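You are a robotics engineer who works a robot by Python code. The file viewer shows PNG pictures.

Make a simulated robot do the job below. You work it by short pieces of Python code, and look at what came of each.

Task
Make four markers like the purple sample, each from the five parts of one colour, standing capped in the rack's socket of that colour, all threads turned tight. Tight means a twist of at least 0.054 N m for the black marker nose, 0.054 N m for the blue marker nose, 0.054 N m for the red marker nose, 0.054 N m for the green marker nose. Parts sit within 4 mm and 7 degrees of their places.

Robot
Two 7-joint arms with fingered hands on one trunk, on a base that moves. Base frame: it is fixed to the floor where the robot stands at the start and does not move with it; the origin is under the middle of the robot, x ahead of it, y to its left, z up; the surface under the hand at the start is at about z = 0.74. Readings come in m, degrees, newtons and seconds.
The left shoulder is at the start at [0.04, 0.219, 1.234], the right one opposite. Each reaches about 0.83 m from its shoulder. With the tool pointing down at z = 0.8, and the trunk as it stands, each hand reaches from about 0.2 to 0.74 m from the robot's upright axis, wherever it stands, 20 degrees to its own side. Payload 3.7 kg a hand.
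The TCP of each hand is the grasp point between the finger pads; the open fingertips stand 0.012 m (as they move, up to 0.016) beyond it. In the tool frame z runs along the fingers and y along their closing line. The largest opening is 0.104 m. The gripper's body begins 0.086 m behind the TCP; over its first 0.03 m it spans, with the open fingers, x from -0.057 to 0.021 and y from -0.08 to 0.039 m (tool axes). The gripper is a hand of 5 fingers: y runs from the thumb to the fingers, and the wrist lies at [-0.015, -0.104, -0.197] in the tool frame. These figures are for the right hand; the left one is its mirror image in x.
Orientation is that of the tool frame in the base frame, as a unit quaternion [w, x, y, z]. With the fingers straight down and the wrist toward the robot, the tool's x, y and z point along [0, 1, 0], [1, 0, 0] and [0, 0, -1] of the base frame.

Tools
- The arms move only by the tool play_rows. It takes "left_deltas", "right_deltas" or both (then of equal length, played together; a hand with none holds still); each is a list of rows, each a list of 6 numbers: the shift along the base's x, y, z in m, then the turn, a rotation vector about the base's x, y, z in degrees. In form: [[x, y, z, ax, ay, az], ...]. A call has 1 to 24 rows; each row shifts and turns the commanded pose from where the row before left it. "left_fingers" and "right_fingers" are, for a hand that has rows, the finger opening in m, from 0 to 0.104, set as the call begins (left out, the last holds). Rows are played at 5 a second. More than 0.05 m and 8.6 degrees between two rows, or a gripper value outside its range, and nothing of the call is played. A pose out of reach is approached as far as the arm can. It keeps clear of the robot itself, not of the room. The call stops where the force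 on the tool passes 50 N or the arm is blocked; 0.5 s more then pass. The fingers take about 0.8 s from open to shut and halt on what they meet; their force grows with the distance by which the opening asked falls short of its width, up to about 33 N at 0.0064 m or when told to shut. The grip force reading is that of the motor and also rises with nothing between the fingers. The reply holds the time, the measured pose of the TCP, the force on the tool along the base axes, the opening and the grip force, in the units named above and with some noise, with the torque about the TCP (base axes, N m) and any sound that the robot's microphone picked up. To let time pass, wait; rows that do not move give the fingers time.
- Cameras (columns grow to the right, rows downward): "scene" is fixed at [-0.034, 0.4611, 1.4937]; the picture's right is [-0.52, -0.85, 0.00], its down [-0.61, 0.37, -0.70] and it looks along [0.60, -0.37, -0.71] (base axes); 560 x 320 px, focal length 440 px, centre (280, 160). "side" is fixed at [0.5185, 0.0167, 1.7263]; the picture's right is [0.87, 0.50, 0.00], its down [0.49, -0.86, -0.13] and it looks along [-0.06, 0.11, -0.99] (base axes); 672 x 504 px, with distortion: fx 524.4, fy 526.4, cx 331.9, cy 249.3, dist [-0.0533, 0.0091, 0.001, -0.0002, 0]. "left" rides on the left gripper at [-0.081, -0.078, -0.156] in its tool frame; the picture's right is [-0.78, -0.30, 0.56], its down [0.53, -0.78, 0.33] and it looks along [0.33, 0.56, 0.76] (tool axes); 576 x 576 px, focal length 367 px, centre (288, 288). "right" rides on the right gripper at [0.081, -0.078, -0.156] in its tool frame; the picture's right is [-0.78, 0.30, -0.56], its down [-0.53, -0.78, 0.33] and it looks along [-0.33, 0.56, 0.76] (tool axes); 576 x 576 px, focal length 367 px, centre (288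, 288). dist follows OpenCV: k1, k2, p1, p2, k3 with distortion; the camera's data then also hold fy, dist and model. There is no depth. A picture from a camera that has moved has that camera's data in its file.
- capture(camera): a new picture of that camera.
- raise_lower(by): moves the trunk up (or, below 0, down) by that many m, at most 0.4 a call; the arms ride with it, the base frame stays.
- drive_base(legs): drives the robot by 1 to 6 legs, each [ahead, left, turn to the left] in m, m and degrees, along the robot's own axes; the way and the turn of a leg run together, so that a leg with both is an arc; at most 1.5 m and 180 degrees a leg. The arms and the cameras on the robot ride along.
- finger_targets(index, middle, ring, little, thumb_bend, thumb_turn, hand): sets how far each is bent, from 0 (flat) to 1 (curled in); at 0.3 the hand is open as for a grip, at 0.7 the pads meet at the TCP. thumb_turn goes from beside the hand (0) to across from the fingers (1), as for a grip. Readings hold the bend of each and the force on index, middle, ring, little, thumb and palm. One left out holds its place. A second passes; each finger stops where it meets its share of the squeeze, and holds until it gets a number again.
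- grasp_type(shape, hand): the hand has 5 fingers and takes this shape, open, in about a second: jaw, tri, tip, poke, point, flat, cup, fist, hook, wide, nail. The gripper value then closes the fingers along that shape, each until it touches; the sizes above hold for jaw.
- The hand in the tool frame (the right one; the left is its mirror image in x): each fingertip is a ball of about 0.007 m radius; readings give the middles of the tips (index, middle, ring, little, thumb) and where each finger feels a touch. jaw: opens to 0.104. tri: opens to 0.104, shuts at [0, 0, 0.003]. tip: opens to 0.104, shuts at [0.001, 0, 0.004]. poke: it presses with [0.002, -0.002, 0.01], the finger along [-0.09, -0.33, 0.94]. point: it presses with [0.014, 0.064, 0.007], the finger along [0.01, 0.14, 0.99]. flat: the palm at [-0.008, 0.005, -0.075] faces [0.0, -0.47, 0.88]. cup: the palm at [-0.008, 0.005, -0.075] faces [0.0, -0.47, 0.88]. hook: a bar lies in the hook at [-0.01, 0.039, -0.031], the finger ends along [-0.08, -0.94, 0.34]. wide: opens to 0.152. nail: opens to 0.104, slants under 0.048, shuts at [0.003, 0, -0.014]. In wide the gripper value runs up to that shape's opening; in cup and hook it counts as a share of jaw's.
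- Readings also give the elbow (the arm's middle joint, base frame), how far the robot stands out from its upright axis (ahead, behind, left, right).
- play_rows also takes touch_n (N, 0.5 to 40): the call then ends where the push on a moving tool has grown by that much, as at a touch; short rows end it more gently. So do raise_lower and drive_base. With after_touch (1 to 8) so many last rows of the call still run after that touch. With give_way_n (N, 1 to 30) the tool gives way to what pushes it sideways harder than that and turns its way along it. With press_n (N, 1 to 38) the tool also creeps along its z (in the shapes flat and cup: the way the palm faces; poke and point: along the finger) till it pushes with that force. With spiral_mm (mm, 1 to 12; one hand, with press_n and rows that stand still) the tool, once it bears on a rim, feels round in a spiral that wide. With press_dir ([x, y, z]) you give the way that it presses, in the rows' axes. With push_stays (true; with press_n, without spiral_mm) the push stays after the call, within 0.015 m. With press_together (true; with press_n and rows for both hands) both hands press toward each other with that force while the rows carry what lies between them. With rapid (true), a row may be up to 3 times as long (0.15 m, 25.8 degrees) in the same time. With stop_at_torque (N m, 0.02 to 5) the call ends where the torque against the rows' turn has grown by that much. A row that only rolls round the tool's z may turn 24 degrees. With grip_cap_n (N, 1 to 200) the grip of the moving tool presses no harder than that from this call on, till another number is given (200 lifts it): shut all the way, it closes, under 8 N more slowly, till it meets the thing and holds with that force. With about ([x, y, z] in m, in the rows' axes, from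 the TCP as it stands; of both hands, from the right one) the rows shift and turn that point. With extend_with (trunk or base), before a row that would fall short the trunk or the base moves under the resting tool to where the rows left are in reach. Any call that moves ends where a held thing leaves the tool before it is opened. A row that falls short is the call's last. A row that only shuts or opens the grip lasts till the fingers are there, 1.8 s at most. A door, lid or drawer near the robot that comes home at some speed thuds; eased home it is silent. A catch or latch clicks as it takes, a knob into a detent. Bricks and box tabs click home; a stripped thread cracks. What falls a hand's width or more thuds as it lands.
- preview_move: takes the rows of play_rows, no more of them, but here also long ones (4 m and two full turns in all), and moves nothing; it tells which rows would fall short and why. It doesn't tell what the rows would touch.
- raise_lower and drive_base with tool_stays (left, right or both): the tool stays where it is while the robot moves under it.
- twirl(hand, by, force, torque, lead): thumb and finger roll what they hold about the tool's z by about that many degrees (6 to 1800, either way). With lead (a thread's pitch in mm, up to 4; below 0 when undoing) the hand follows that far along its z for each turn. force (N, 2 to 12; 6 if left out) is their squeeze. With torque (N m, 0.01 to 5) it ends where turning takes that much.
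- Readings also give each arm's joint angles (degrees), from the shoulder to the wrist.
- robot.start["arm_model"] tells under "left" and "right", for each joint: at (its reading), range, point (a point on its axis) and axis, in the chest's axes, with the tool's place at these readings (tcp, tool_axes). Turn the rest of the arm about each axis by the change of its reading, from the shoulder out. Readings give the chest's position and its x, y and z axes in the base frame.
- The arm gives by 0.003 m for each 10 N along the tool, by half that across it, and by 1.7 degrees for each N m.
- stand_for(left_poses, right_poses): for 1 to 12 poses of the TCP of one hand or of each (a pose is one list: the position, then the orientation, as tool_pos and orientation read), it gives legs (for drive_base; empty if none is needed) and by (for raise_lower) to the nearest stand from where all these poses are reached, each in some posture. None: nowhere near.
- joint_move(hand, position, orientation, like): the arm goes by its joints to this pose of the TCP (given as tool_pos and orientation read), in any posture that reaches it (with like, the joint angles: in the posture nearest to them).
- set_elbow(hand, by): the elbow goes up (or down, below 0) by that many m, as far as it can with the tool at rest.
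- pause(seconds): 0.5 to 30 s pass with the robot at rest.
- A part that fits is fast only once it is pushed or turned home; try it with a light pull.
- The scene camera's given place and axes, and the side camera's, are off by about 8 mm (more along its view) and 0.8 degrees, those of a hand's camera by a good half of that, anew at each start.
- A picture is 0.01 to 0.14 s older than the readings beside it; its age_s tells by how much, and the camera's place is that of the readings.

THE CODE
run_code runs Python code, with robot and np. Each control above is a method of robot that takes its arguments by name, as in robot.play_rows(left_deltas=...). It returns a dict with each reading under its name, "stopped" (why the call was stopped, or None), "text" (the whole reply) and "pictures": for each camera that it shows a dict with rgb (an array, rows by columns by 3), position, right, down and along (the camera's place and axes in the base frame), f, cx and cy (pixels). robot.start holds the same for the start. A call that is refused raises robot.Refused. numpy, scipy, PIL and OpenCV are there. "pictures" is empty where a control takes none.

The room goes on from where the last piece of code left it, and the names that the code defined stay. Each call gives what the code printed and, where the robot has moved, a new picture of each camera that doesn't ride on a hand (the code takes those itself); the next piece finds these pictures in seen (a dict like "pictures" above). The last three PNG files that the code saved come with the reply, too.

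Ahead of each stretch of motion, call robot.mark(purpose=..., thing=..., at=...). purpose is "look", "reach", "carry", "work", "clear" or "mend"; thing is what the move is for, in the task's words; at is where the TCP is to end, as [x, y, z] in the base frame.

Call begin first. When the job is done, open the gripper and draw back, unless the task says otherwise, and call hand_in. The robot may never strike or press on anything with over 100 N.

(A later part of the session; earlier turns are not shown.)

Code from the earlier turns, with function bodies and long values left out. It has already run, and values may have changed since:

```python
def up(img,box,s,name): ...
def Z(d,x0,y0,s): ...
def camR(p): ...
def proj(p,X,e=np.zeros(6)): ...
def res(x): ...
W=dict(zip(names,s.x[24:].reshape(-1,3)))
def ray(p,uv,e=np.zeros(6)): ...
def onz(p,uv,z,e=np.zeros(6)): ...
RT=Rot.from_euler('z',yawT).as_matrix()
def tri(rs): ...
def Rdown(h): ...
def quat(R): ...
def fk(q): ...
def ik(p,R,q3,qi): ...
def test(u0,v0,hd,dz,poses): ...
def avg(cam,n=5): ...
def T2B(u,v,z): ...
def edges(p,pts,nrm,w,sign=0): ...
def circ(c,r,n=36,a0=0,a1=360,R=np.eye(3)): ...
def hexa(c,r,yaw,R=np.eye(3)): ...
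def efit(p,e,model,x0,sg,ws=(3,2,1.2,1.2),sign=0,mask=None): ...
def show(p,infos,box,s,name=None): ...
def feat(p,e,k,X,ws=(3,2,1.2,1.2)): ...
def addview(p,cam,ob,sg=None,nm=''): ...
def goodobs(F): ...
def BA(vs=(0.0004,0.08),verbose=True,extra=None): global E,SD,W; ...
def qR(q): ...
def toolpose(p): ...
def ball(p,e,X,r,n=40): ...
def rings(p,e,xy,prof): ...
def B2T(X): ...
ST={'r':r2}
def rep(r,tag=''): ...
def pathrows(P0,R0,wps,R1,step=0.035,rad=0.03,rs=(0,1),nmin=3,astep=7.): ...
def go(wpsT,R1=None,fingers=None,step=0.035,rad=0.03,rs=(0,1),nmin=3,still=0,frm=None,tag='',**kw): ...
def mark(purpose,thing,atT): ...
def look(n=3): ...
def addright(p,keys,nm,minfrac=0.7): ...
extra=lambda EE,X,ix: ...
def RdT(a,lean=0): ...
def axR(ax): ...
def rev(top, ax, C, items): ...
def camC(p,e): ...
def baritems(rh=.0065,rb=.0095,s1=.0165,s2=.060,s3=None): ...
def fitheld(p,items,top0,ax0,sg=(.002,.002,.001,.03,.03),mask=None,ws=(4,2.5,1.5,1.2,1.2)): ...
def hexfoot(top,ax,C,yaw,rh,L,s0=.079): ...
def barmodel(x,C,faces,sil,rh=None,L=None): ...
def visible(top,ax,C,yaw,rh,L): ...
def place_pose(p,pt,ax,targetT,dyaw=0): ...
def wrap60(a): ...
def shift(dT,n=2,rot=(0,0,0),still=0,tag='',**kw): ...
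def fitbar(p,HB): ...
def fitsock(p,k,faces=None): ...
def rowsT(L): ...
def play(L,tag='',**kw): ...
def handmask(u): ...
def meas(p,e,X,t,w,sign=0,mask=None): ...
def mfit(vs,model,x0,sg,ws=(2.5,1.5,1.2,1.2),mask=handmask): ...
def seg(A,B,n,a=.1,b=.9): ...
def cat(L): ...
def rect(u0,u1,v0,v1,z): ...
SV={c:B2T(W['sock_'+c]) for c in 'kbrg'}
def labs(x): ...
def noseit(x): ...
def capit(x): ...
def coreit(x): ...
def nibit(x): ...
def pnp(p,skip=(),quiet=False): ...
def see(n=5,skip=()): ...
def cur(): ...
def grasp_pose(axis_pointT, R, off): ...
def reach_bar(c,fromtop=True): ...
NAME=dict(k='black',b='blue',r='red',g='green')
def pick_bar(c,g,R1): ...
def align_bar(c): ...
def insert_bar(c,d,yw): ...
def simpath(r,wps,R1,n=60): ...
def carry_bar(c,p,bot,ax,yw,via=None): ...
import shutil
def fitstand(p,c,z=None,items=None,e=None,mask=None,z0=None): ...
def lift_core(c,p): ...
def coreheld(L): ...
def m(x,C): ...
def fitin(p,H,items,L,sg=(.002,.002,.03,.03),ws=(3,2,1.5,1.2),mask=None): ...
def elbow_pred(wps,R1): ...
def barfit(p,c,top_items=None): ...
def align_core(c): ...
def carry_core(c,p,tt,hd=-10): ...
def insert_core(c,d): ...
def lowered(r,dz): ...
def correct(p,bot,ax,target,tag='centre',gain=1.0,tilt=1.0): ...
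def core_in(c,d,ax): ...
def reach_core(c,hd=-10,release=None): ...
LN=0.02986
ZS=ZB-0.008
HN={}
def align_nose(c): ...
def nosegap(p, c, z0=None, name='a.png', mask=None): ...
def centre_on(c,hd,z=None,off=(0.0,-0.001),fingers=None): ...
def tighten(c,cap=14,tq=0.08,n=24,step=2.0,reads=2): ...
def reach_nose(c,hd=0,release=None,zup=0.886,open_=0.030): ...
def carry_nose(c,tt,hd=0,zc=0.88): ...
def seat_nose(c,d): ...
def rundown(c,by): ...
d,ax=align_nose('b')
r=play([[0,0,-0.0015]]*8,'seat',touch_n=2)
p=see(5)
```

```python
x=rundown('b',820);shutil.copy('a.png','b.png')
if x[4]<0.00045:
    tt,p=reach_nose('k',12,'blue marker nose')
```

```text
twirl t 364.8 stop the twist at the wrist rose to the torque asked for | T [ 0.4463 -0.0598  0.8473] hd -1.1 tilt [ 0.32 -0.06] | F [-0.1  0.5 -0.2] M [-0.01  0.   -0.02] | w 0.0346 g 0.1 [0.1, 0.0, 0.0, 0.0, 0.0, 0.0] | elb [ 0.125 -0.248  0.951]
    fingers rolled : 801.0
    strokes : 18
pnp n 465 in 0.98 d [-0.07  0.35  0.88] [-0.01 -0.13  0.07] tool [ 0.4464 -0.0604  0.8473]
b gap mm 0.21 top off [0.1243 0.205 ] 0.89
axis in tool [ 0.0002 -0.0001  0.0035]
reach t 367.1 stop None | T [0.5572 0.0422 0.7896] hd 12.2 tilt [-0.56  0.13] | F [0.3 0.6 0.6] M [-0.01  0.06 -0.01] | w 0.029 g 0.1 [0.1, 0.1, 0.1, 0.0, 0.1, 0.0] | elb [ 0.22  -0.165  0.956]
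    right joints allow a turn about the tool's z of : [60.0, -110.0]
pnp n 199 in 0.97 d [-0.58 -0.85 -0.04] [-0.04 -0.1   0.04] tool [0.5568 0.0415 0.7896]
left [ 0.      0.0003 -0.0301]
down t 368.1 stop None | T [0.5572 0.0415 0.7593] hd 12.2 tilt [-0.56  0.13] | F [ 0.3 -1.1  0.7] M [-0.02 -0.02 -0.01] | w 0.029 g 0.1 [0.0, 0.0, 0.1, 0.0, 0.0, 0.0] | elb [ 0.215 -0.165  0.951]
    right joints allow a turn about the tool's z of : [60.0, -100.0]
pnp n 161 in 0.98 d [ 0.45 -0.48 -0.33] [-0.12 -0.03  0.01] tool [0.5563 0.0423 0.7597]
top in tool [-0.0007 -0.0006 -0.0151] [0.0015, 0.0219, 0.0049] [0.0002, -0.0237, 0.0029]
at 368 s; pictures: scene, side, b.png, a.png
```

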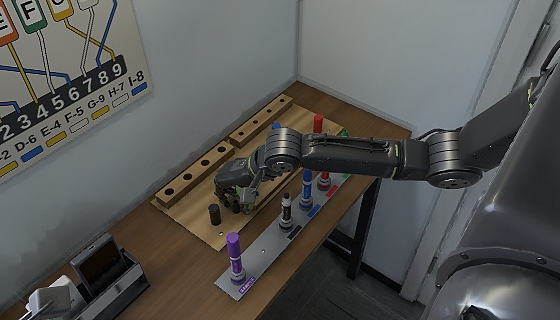

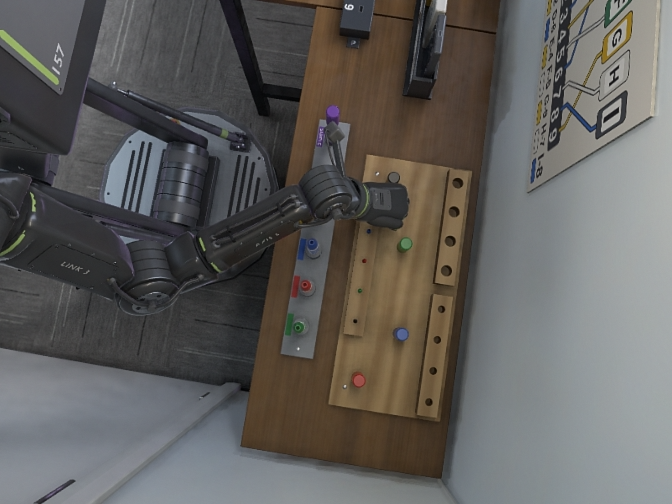

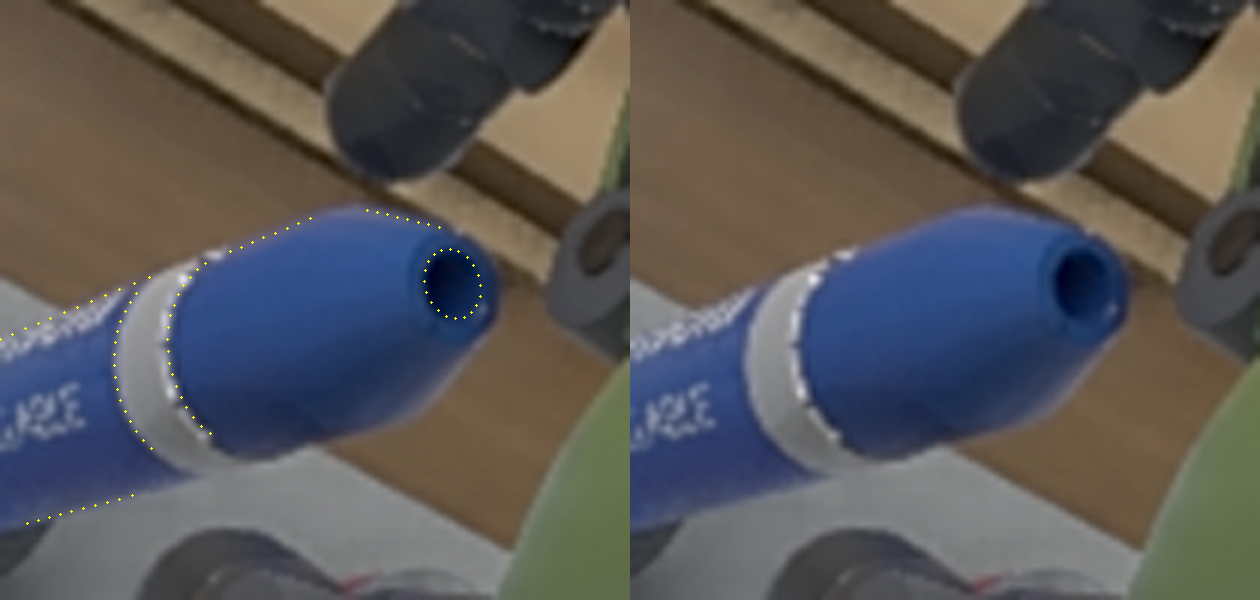

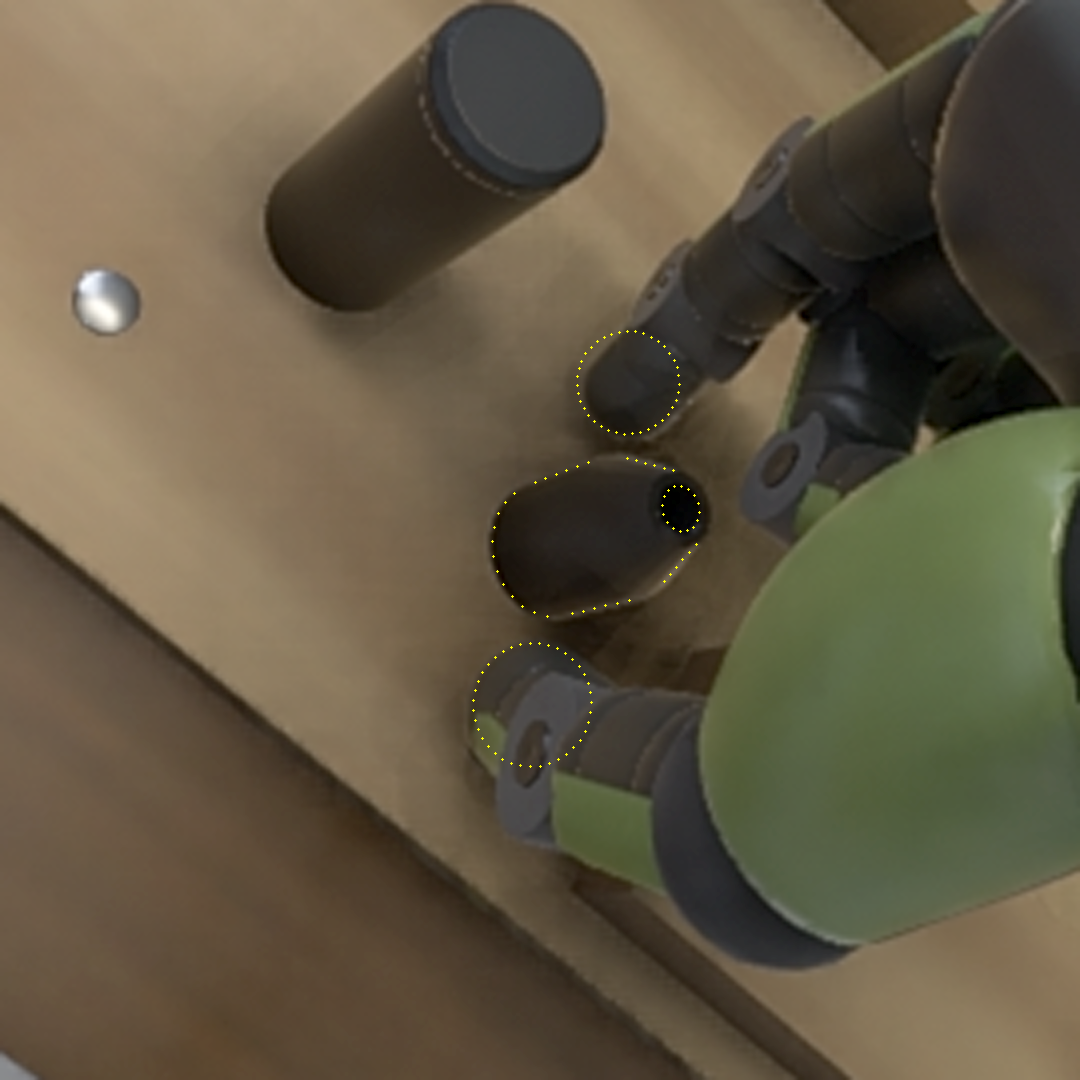

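```python
d,ax=carry_nose('k',tt,hd=8)
r=play([[d[0],d[1],-0.0015],[0,0,(d[2]+0.0035)*0.6],[0,0,(d[2]+0.0035)*0.4]],'near')
d,ax=align_nose('k')
```

```text
grip t 369.8 stop None | T [0.5582 0.0415 0.7601] hd 12.3 tilt [-0.24  0.1 ] | F [-0.2 -0.5  0. ] M [0.01 0.02 0.02] | w 0.0134 g 7.8 [6.8, 0.0, 0.1, 0.1, 6.8, 0.0] | elb [ 0.215 -0.165  0.951]
    right_touch : [[0.0011, 0.008, 0.0044], None, None, None, [-0.0003, -0.0095, 0.0032]]
    right joints allow a turn about the tool's z of : [60.0, -100.0]
[0.0006, 0.0115, 0.0045] [-0.0004, -0.0156, 0.0027]
pnp n 165 in 0.94 d [-0.24 -0.13 -0.18] [-0.04 -0.04  0.03] tool [0.5571 0.0417 0.7602]
held: top [  0.4886  -1.2103 -15.0958] tilt [2.35 0.63] bot [0.5547 0.0415 0.7454] 0.74 0.25
elbow will be [ 0.163 -0.164  0.931] min v -0.164 q [  13.   12.  -36.  119.  -10. -100.   48.]
carry t 372.1 stop None | T [0.4494 0.0103 0.8635] hd 8.1 tilt [-0.34 -0.12] | F [-0.4 -0.  -0.3] M [ 0.   -0.02  0.  ] | w 0.0124 g 8.1 [7.1, 0.0, 0.0, 0.0, 7.2, 0.0] | elb [ 0.164 -0.214  0.944]
    right_touch : [[0.0014, 0.0074, 0.0035], None, None, None, [-0.0001, -0.0099, 0.0031]]
    right joints allow a turn about the tool's z of : [60.0, -240.0]
aim [0.4485 0.0099 0.8645]
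pnp n 268 in 1.00 d [-0.25  0.28  0.24] [-0.02 -0.01  0.03] tool [0.4496 0.0102 0.8645]
held: top [  0.9158  -1.0283 -15.0958] tilt [4.76 0.58] bot [0.4461 0.0106 0.8498] 0.59 0.22
k top-socket [-0.0621  0.1023 74.2143] foot [0.0918 0.077 ] 0.9
to neck [-0.0483 -0.6376 -9.0468]
near t 373.1 stop None | T [0.4485 0.0096 0.8576] hd 8.2 tilt [-0.41 -0.03] | F [-0.4 -0.4 -0.3] M [-0.02 -0.    0.  ] | w 0.0125 g 8.0 [6.8, 0.0, 0.0, 0.0, 6.9, 0.0] | elb [ 0.157 -0.215  0.942]
    right_touch : [[0.0023, 0.0081, 0.0045], None, None, None, [0.0013, -0.01, 0.0027]]
    right joints allow a turn about the tool's z of : [60.0, -230.0]
pnp n 268 in 0.99 d [-0.36  0.9   0.32] [-0.03 -0.07 -0.05] tool [0.4482 0.0099 0.8579]
held: top [  1.2574  -0.9361 -15.0958] tilt [3.14 0.37] bot [0.4456 0.0109 0.8432] 0.74 0.2
k top-socket [-0.03    0.1987 74.2143] foot [0.0548 0.1042] 0.86
to neck [ 0.477  -0.7524 -2.3965]
at 373 s; pictures: scene, side, b.png, a.png
```

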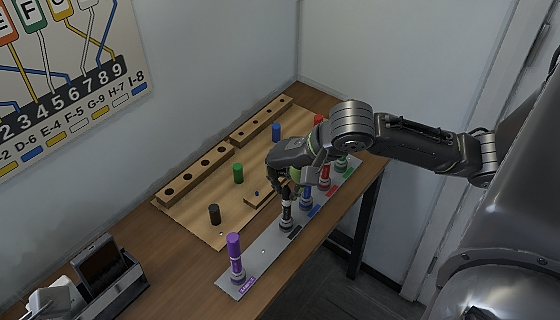

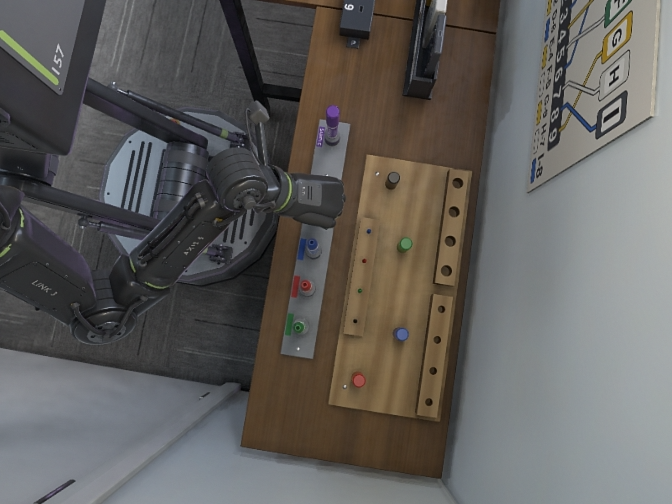

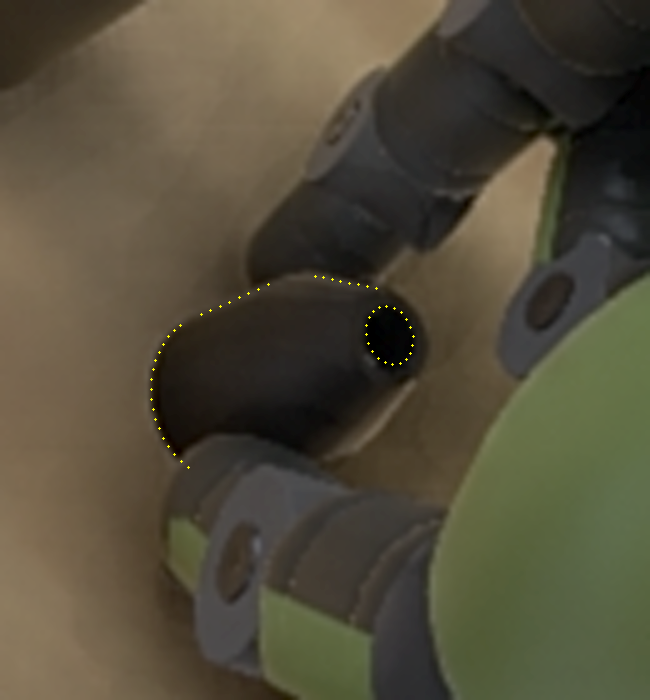

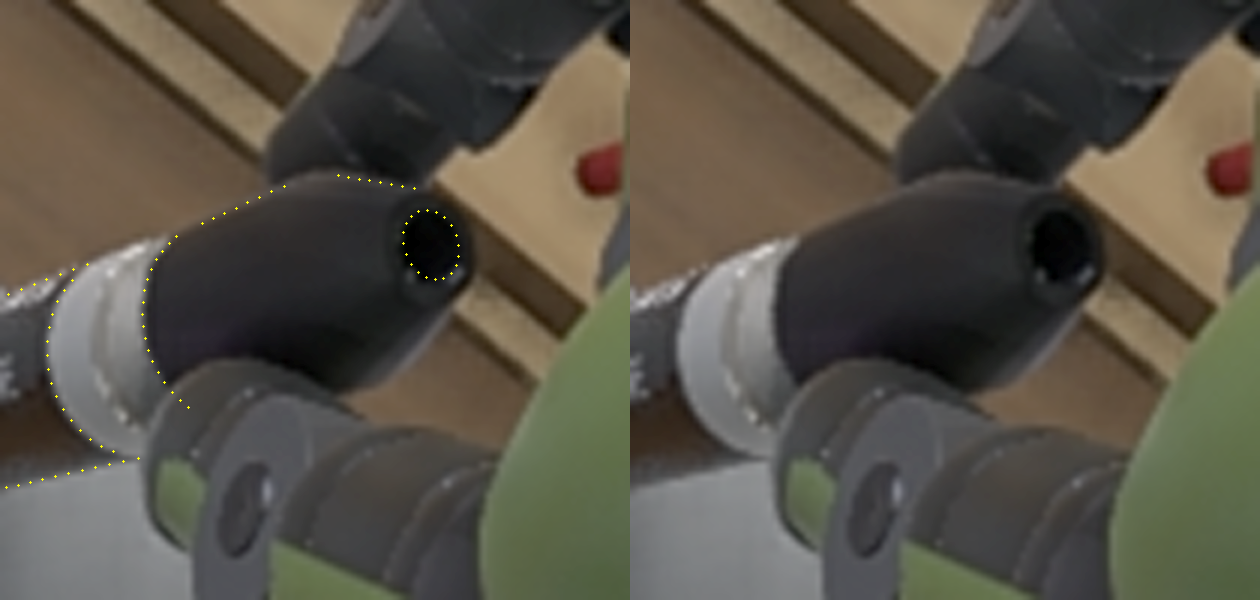

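```python
p=ST['p'];t,R=toolpose(p);bot=t+R@HN['top']-ax*LN
correct(p,bot,ax,B2T(bot)+[d[0],d[1],-0.0003],tilt=0.7)
d,ax=align_nose('k');shutil.copy('a.png','b.png')
assert np.hypot(*d[:2])<0.0013
r=play([[d[0]*0.8,d[1]*0.8,0]]+[[0,0,-0.0015]]*8,'seat',touch_n=2)
p=see(5);x=nosegap(p,'k',z0=B2T(toolpose(p)[0])[2]-0.0148-ZS)
```

```text
centre t 373.7 stop None | T [0.4486 0.0087 0.8574] hd 8.1 tilt [2.02 0.58] | F [0.  0.1 0. ] M [-0.03  0.   -0.03] | w 0.0125 g 8.5 [6.8, 0.1, 0.0, 0.0, 6.8, 0.0] | elb [ 0.152 -0.219  0.944]
    right_touch : [[0.0017, 0.0076, 0.004], None, None, None, [0.0009, -0.0094, 0.0027]]
    right joints allow a turn about the tool's z of : [70.0, -240.0]
pnp n 268 in 0.99 d [ 0.28  0.58 -1.38] [-0.01 -0.05 -0.06] tool [0.4485 0.0089 0.858 ]
held: top [  1.3232  -1.0191 -15.0958] tilt [ 0.58 -0.34] bot [0.4465 0.0101 0.8432] 0.63 0.24
k top-socket [-0.0592  0.1797 74.2142] foot [-0.0124  0.1164] 0.86
to neck [-0.4478 -0.0102 -2.4771]
seat t 375.6 stop stopped in row 7 (right hand): the force on the tool changed by as much as was asked; the commanded pose now lies on the row's line, as far along as the tool got | T [0.4471 0.0093 0.8515] hd 8.0 tilt [1.86 0.6 ] | F [ 0.3 -0.2  0.8] M [0.04 0.   0.01] | w 0.0132 g 8.5 [7.8, 0.0, 0.0, 0.0, 7.8, 0.0] | elb [ 0.147 -0.22   0.94 ]
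    right_touch : [[0.001, 0.0079, 0.0041], None, None, None, [0.0, -0.0098, 0.003]]
    right joints allow a turn about the tool's z of : [70.0, -240.0]
    stopped in row 7 (right hand) : the force on the tool changed by as much as was asked; the commanded pose now lies on the row's line, as far along as the tool got
pnp n 267 in 0.99 d [-0.83 -0.15 -0.04] [ 0.02 -0.14 -0.01] tool [0.4477 0.0094 0.8524]
k gap mm 4.83 top off [ 0.1049 -0.2932] 0.74
at 376 s; pictures: scene, side, b.png, a.png
```

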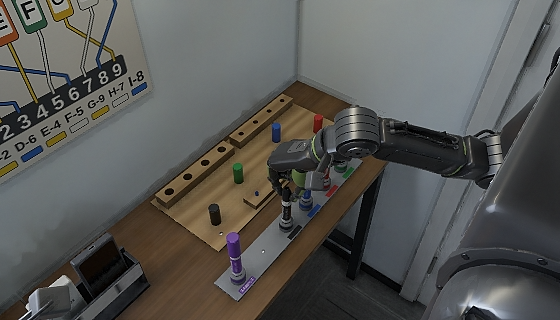

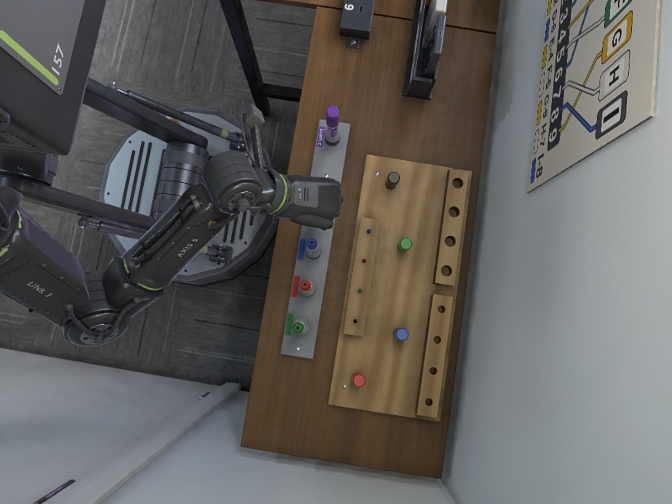

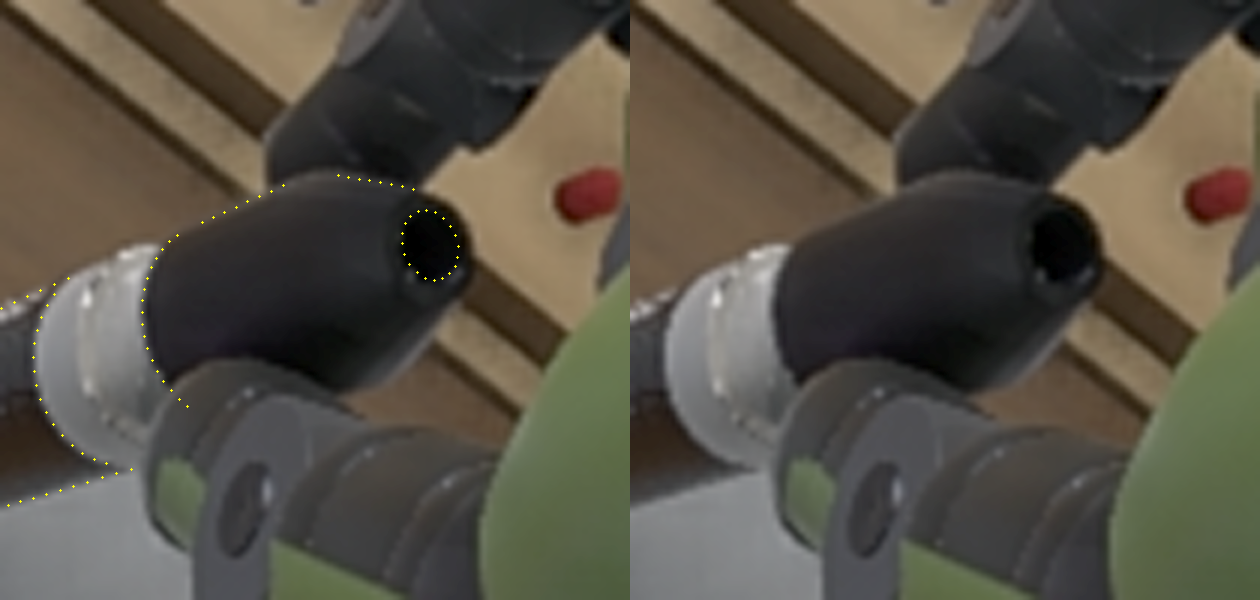

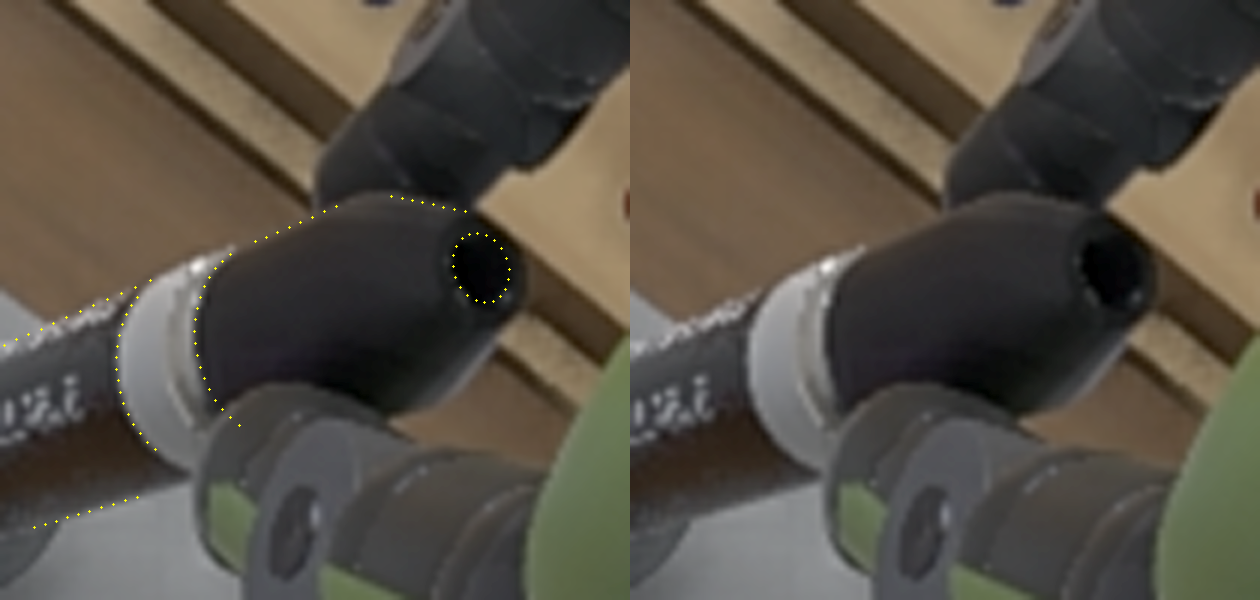

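```python
x=rundown('k',860)
```

```text
twirl t 415.5 stop None | T [0.4485 0.0093 0.8469] hd 8.0 tilt [1.86 0.6 ] | F [-0.4  0.1 -0.3] M [ 0.03  0.02 -0.03] | w 0.0218 g 0.1 [0.0, 0.1, 0.2, 0.1, 0.0, 0.0] | elb [ 0.144 -0.216  0.941]
    fingers rolled : 860.0
    strokes : 20
pnp n 262 in 0.98 d [-0.58 -0.18 -0.57] [ 0.03 -0.04  0.04] tool [0.4485 0.009  0.8473]
k gap mm 0.13 top off [-0.08  -0.059] 0.84
axis in tool [ 0.0012 -0.0024  0.0034]
at 416 s; pictures: scene, side, a.png
```

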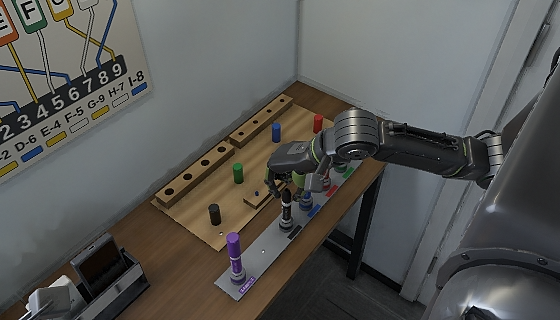

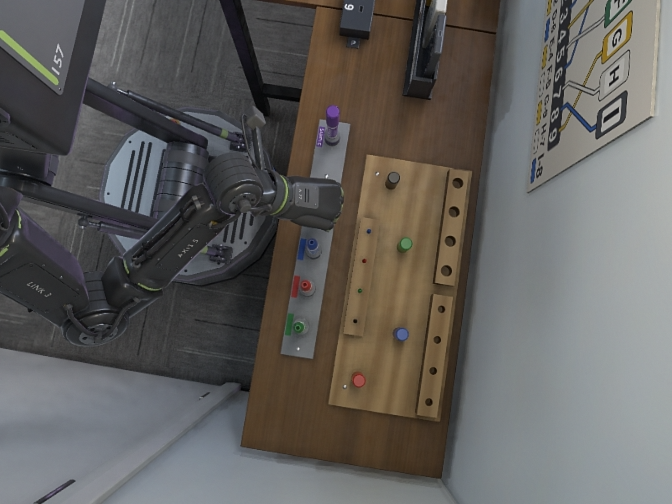

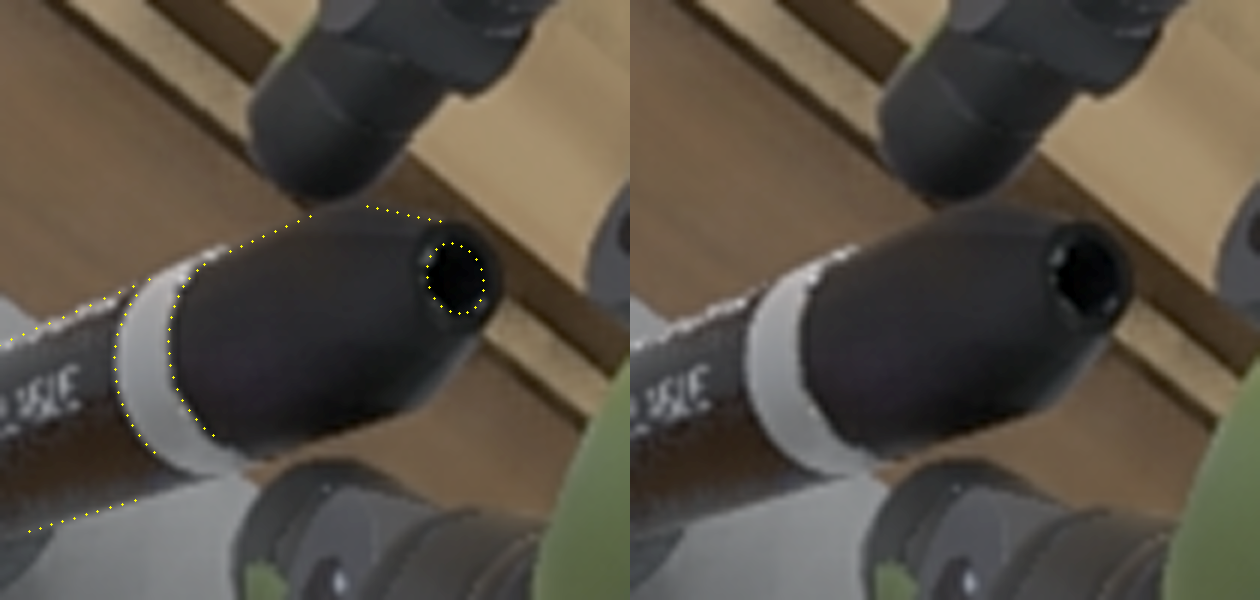

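```python
t,R=cur();tT=B2T(t);R1=RdT(25,1.5);g=grasp_pose([SV['k'][0],SV['k'][1],ZS+0.0108],R1,[0,0.0006,0.0035])
mark('clear','black marker nose',[g[0],g[1],0.884])
r=go([[tT[0],tT[1],0.866],[g[0],g[1],0.884]],R1,fingers=0.034,step=0.02,rs=(0.3,1),tag='up')
r=rep(robot.grasp_type(shape='tri',hand='right'),'tri')
mark('reach','black marker nose',g)
t,R=cur();d=g-B2T(t)
r=play([[d[0],d[1],d[2]*0.08],[0,0,d[2]*0.17],[0,0,d[2]*0.25],[0,0,d[2]*0.25],[0,0,d[2]*0.17],[0,0,d[2]*0.08]],'down',right_fingers=0.030)
p=see(4);t,R=toolpose(p);print('axis in tool',R.T@(np.array([*W['sock_k'][:2],t[2]-0.0035])-t),r['right_fingertips'])
show(p,[],(200,280,380,460),5,'a.png');
```

```text
up t 416.9 stop None | T [0.445  0.0093 0.8847] hd 25.0 tilt [1.69 0.46] | F [0.6 0.3 0.6] M [ 0.    0.   -0.01] | w 0.0341 g 0.0 [0.0, 0.0, 0.0, 0.0, 0.0, 0.0] | elb [ 0.17  -0.251  0.961]
    right joints allow a turn about the tool's z of : [80.0, -220.0]
tri t 417.8 stop None | T [0.445  0.0096 0.8845] hd 24.9 tilt [1.6  0.54] | F [ 0.  -0.5  0.8] M [ 0.02 -0.01 -0.01] | w 0.0946 g 0.0 [0.0, 0.0, 0.0, 0.0, 0.0, 0.1] | elb [ 0.169 -0.251  0.962]
pnp n 256 in 0.99 d [-1.3  1.2 -0.2] [-0.02 -0.05 -0.02] tool [0.4452 0.0096 0.8844]
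down t 421.4 stop None | T [0.4446 0.0092 0.8448] hd 24.9 tilt [1.44 0.53] | F [-0.2  0.4  0.3] M [0.02 0.02 0.  ] | w 0.0326 g 4.8 [0.0, 0.1, 0.0, 0.0, 0.0, 0.0] | elb [ 0.155 -0.249  0.957]
    right joints allow a turn about the tool's z of : [90.0, -220.0]
pnp n 236 in 0.98 d [-0.2  -0.66 -0.17] [ 0.06  0.01 -0.03] tool [0.4448 0.0102 0.8464]
axis in tool [-0.0008  0.0009  0.0035] [[0.0096, 0.0196, 0.0034], [-0.0092, 0.0223, 0.0035], [-0.0247, -0.0074, -0.0563], [-0.0356, -0.0084, -0.0619], [0.0002, -0.0239, 0.0017]]
at 421 s; pictures: scene, side, a.png
```

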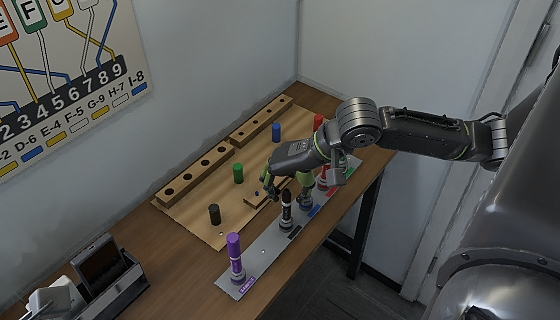

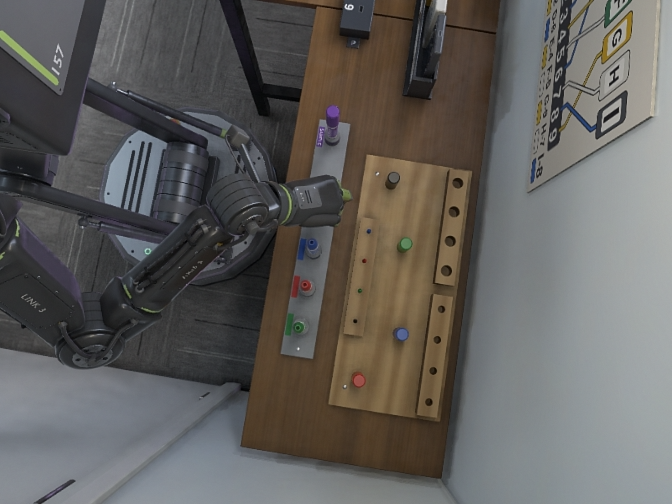

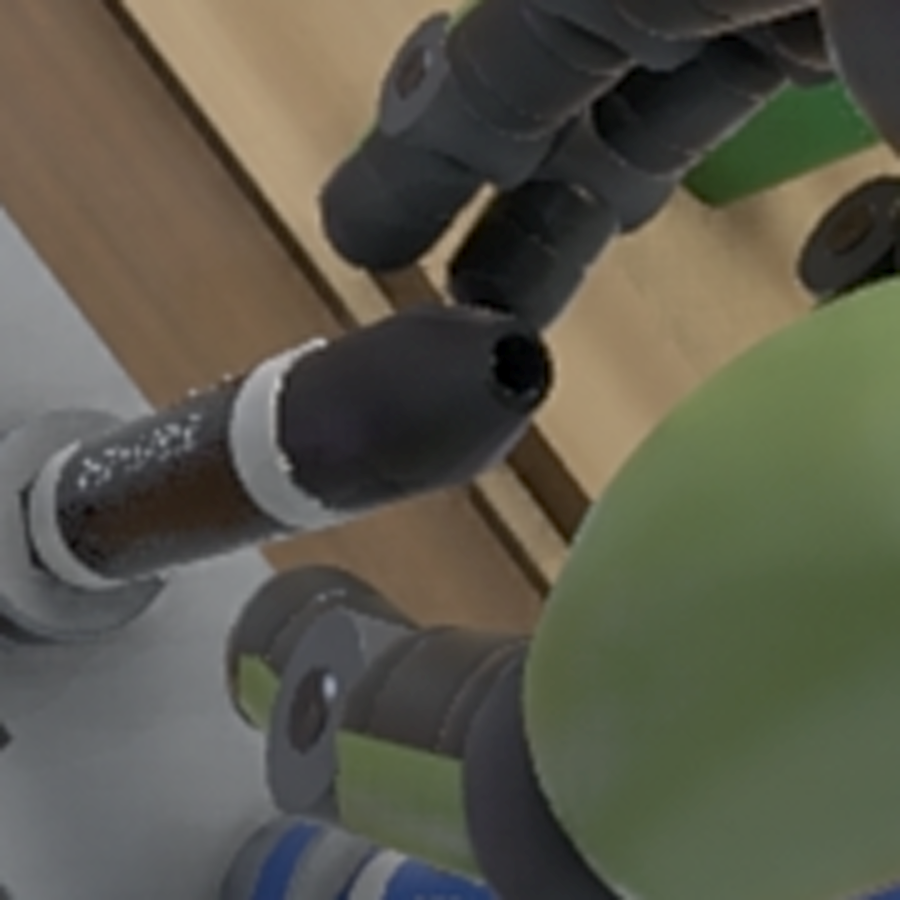

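```python
def brief(r,k):
    Rt=RT.T@qR(r['right_orientation']);ft=r['right_fingertips']
    print(k,'t',r['clock'],'hd %.1f'%np.degrees(np.arctan2(Rt[1,1],Rt[0,1])),'Mz',r['right_wrist_torque'][2],'F',r['right_contact_force'],'g',r['right_finger forces'],'tips',ft[0][:2],ft[1][:2],ft[4][:2],'|',r['stopped'],[ (k,r[k]) for k in r if 'sound' in k or 'hear' in k]);ST['r']=r
def tri_turn(c,grip=True,tq=0.075,n=24,step=1.25,reads=3):
    t,R=cur();mark('work',NAME[c]+' marker nose',B2T(t))
    a=R.T@(np.array([*W['sock_'+c][:2],t[2]])-t);ab=[float(x) for x in R@np.array([a[0]*.5,a[1]*.5,0])];out=[]
    if grip: out.append(('grip',robot.play_rows(right_deltas=[[0]*6]*2,right_fingers=0.0,grip_cap_n=16)))
    out.append(('turn',robot.play_rows(right_deltas=[[0,0,0,0,0,-step]]*n,about=ab,stop_at_torque=tq)))
    for i in range(reads):
        if np.hypot(*out[-1][1]['right_contact_force'][:2])>5: break
        out.append(('hold',robot.play_rows(right_deltas=[[0]*6])))
    for k,r in out: brief(r,k)
    M=[r['right_wrist_torque'][2] for k,r in out if k!='grip'];print('mean Mz %.3f'%np.mean(M));rep(out[-1][1]);return np.mean(M),out
m,out=tri_turn('k')
```

```text
grip t 422.9 hd 24.9 Mz 0.02 F [-0.4, -0.2, 0.0] g [5.6, 5.4, 0.0, 0.0, 9.1, 0.0] tips [0.0079, 0.0088] [-0.0086, 0.0116] [-0.0003, -0.014] | None []
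turn t 425.9 hd 15.6 Mz 0.06 F [-0.4, 1.8, 0.3] g [7.7, 8.5, 0.0, 0.0, 13.5, 0.1] tips [0.0097, 0.008] [-0.0086, 0.0123] [0.0003, -0.0124] | stopped in row 9 (right hand): the torque grew by the amount asked; the commanded pose is now the measured one []
hold t 426.1 hd 15.6 Mz 0.07 F [-0.8, 1.5, -0.1] g [7.8, 8.4, 0.0, 0.0, 13.4, 0.0] tips [0.0097, 0.008] [-0.0086, 0.0123] [0.0003, -0.0124] | None []
hold t 426.4 hd 15.6 Mz 0.08 F [-0.2, 1.5, 0.1] g [7.8, 8.4, 0.0, 0.0, 13.6, 0.0] tips [0.0097, 0.008] [-0.0086, 0.0123] [0.0003, -0.0124] | None []
hold t 426.7 hd 15.6 Mz 0.03 F [0.3, 1.9, 0.4] g [8.0, 8.0, 0.0, 0.0, 13.3, 0.1] tips [0.0097, 0.008] [-0.0089, 0.0122] [0.0003, -0.0124] | None []
mean Mz 0.060
 t 426.7 stop None | T [0.447  0.0103 0.8462] hd 15.6 tilt [1.55 0.17] | F [1.  1.7 0.4] M [ 0.   -0.02  0.03] | w 0.0094 g 15.7 [8.0, 8.0, 0.0, 0.0, 13.3, 0.1] | elb [ 0.144 -0.232  0.947]
    left_mean force : [-0.07, -0.58, -0.07]
    right_mean force : [-0.24, 2.0, -0.07]
    right_touch : [[0.0063, 0.0051, 0.0039], [-0.006, 0.0084, 0.0034], None, None, [0.0002, -0.0081, 0.0025]]
    right joints allow a turn about the tool's z of : [80.0, -230.0]
at 427 s; pictures: scene, side
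```

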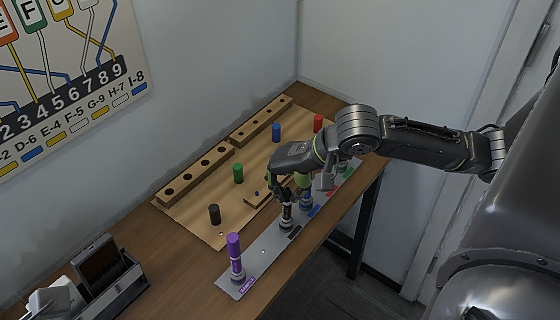

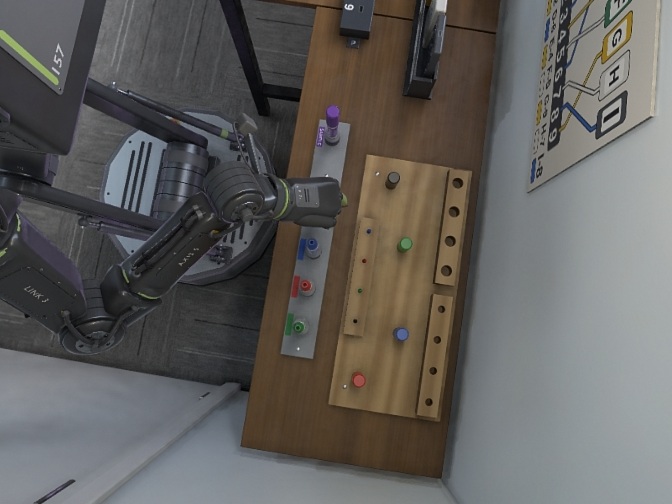

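```python
m,out=tri_turn('k',grip=False,tq=0.05,n=5,step=1.0,reads=4)
```

```text
pnp n 229 in 0.99 d [-0.66 -0.05 -1.04] [-0.   -0.04  0.06] tool [0.4457 0.0095 0.8467]
turn t 428.0 hd 10.8 Mz 0.09 F [0.2, 2.0, 0.9] g [8.5, 7.5, 0.1, 0.1, 13.0, 0.0] tips [0.0097, 0.008] [-0.0089, 0.0122] [0.0012, -0.0127] | None []
hold t 428.2 hd 10.8 Mz 0.08 F [-0.8, 2.0, 1.0] g [8.5, 7.6, 0.0, 0.1, 13.0, 0.0] tips [0.0099, 0.0071] [-0.0089, 0.0122] [0.0012, -0.0127] | None []
hold t 428.5 hd 10.8 Mz 0.07 F [0.5, 1.0, -0.8] g [8.5, 7.7, 0.1, 0.0, 13.0, 0.0] tips [0.0099, 0.0071] [-0.0089, 0.0122] [0.0012, -0.0127] | None []
hold t 428.8 hd 10.8 Mz 0.08 F [0.3, 2.6, 0.0] g [8.5, 7.4, 0.0, 0.0, 13.0, 0.1] tips [0.0103, 0.0079] [-0.0089, 0.0122] [0.0012, -0.0127] | None []
hold t 429.1 hd 10.8 Mz 0.13 F [0.2, 1.2, 0.1] g [8.7, 7.5, 0.0, 0.0, 13.0, 0.0] tips [0.0103, 0.0079] [-0.0089, 0.0122] [0.0012, -0.0127] | None []
mean Mz 0.090
 t 429.1 stop None | T [0.4468 0.0108 0.8463] hd 10.8 tilt [ 1.45 -0.13] | F [0.6 1.  0.1] M [0.02 0.02 0.13] | w 0.0087 g 16.1 [8.7, 7.5, 0.0, 0.0, 13.0, 0.0] | elb [ 0.147 -0.222  0.943]
    left_mean force : [0.06, 0.02, -0.05]
    right_mean force : [-0.54, 1.63, -0.11]
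    right_touch : [[0.0058, 0.0048, 0.0031], [-0.0058, 0.0082, 0.0031], None, None, [0.0012, -0.0094, 0.0019]]
    right joints allow a turn about the tool's z of : [70.0, -240.0]
at 429 s; pictures: scene, side
```

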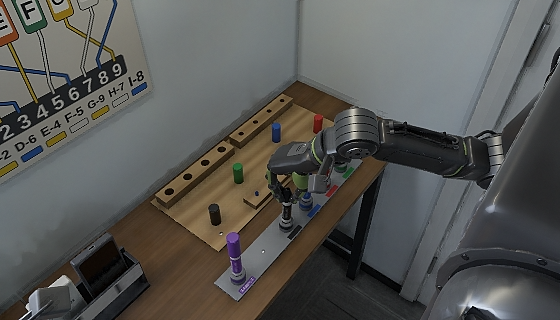

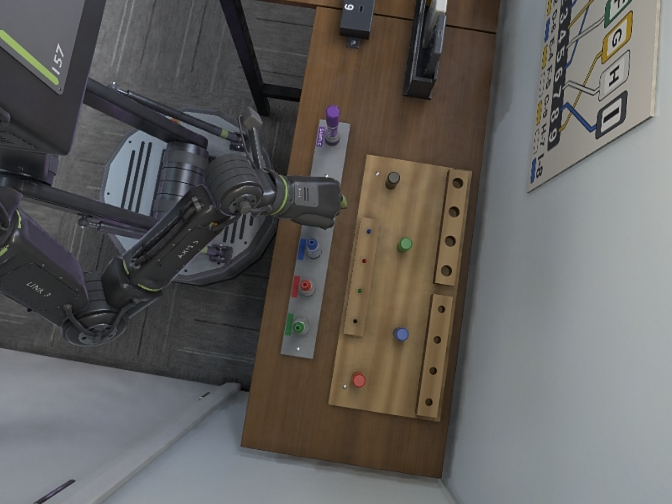

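```python
def hop(c,hd,frm):
    t,R=cur();tT=B2T(t);R1=RdT(hd,1.5);g=grasp_pose([SV[c][0],SV[c][1],ZS+0.0108],R1,[0,0.0004,0.0035])
    wp=[[tT[0],tT[1],0.886],[g[0],g[1],0.886],[g[0],g[1],0.868]];assert elbow_pred(wp,R1)>-0.35
    mark('clear',NAME[frm]+' marker nose',wp[0]);mark('reach',NAME[c]+' marker nose',g)
    rows=[[0]*6]+pathrows(t,R,[RT@np.array(w) for w in wp],R1,0.022,0.012,(0.2,0.85))
    r=rep(robot.play_rows(right_deltas=rows,right_fingers=0.032),'hop')
    t,R=cur();d=g-B2T(t)
    r=play([[d[0]*.9,d[1]*.9,d[2]*0.3],[0,0,d[2]*0.45],[0,0,d[2]*0.25]],'down')
    p=see(4);t,R=toolpose(p);a=R.T@(np.array([*W['sock_'+c][:2],t[2]-0.0035])-t);print('axis in tool',a);assert np.hypot(a[0],a[1]-0.0004)<0.002
    nosegap(p,c,z0=0.0002)
hop('b',15,'k')
m,out=tri_turn('b',tq=0.10,reads=4)
```

```text
pnp n 254 in 0.99 d [-0.53 -0.15 -0.1 ] [-0.05 -0.02 -0.01] tool [0.4456 0.0099 0.8469]
elbow will be [ 0.134 -0.233  0.943] min v -0.234 q [  7.  25. -26. 126.   3. -91.  40.]
hop t 432.2 stop None | T [ 0.4463 -0.0604  0.868 ] hd 14.6 tilt [1.4  0.33] | F [-0.3  0.6 -0.3] M [ 0.02 -0.01  0.01] | w 0.0336 g 0.0 [0.0, 0.0, 0.0, 0.0, 0.0, 0.0] | elb [ 0.13  -0.277  0.966]
    right joints allow a turn about the tool's z of : [80.0, -230.0]
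pnp n 382 in 0.98 d [ 0.17 -0.07 -0.29] [-0.02 -0.02  0.02] tool [ 0.4458 -0.0609  0.868 ]
down t 433.2 stop None | T [ 0.4465 -0.0596  0.8468] hd 14.6 tilt [1.4  0.33] | F [ 0.  -0.2 -0.1] M [0.   0.   0.02] | w 0.0336 g 0.1 [0.0, 0.1, 0.0, 0.0, 0.1, 0.1] | elb [ 0.119 -0.276  0.964]
    right joints allow a turn about the tool's z of : [90.0, -230.0]
pnp n 384 in 0.98 d [-0.31 -1.26  0.65] [-0.01  0.06  0.09] tool [ 0.4461 -0.0606  0.8469]
axis in tool [0.0003 0.0002 0.0035]
b gap mm 0.17 top off [-0.0266  0.1199] 0.83
grip t 434.9 hd 14.4 Mz -0.01 F [1.0, -0.4, -0.3] g [5.5, 5.5, 0.0, 0.0, 9.7, 0.0] tips [0.0089, 0.0098] [-0.0095, 0.0117] [0.0002, -0.0139] | None []
turn t 439.1 hd -2.1 Mz 0.12 F [0.5, 2.8, -0.3] g [9.7, 7.3, 0.1, 0.0, 13.7, 0.0] tips [0.009, 0.0087] [-0.0091, 0.0105] [-0.0006, -0.0131] | stopped in row 15 (right hand): the torque grew by the amount asked; the commanded pose is now the measured one []
hold t 439.3 hd -2.1 Mz 0.1 F [-0.5, 2.1, 0.8] g [9.5, 7.5, 0.0, 0.0, 13.7, 0.1] tips [0.0096, 0.008] [-0.0091, 0.0105] [-0.0006, -0.0131] | None []
hold t 439.6 hd -2.1 Mz 0.11 F [-0.1, 1.5, 0.6] g [9.6, 7.4, 0.0, 0.1, 13.7, 0.0] tips [0.0096, 0.008] [-0.0091, 0.0105] [-0.0006, -0.0131] | None []
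hold t 440.0 hd -2.1 Mz 0.11 F [-0.8, 1.6, 0.0] g [10.1, 7.9, 0.0, 0.0, 13.9, 0.1] tips [0.0085, 0.0093] [-0.0091, 0.0105] [-0.0006, -0.0131] | None []
hold t 440.3 hd -2.1 Mz 0.09 F [0.1, 1.1, -0.3] g [11.4, 9.5, 0.1, 0.0, 14.3, 0.0] tips [0.0085, 0.0093] [-0.0081, 0.0113] [-0.0001, -0.0135] | None []
mean Mz 0.106
 t 440.3 stop None | T [ 0.4476 -0.0602  0.8468] hd -2.1 tilt [ 1.37 -0.2 ] | F [ 0.5  1.  -0.3] M [0.02 0.02 0.09] | w 0.0084 g 16.0 [11.4, 9.5, 0.1, 0.0, 14.3, 0.0] | elb [ 0.114 -0.237  0.943]
    left_mean force : [-0.15, 0.28, -0.12]
    right_mean force : [0.66, 2.27, -0.21]
    right_touch : [[0.0063, 0.0067, 0.0044], [-0.0068, 0.0067, 0.0034], None, None, [0.0004, -0.0088, 0.0027]]
    right joints allow a turn about the tool's z of : [70.0, -240.0]
at 440 s; pictures: scene, side, a.png
```

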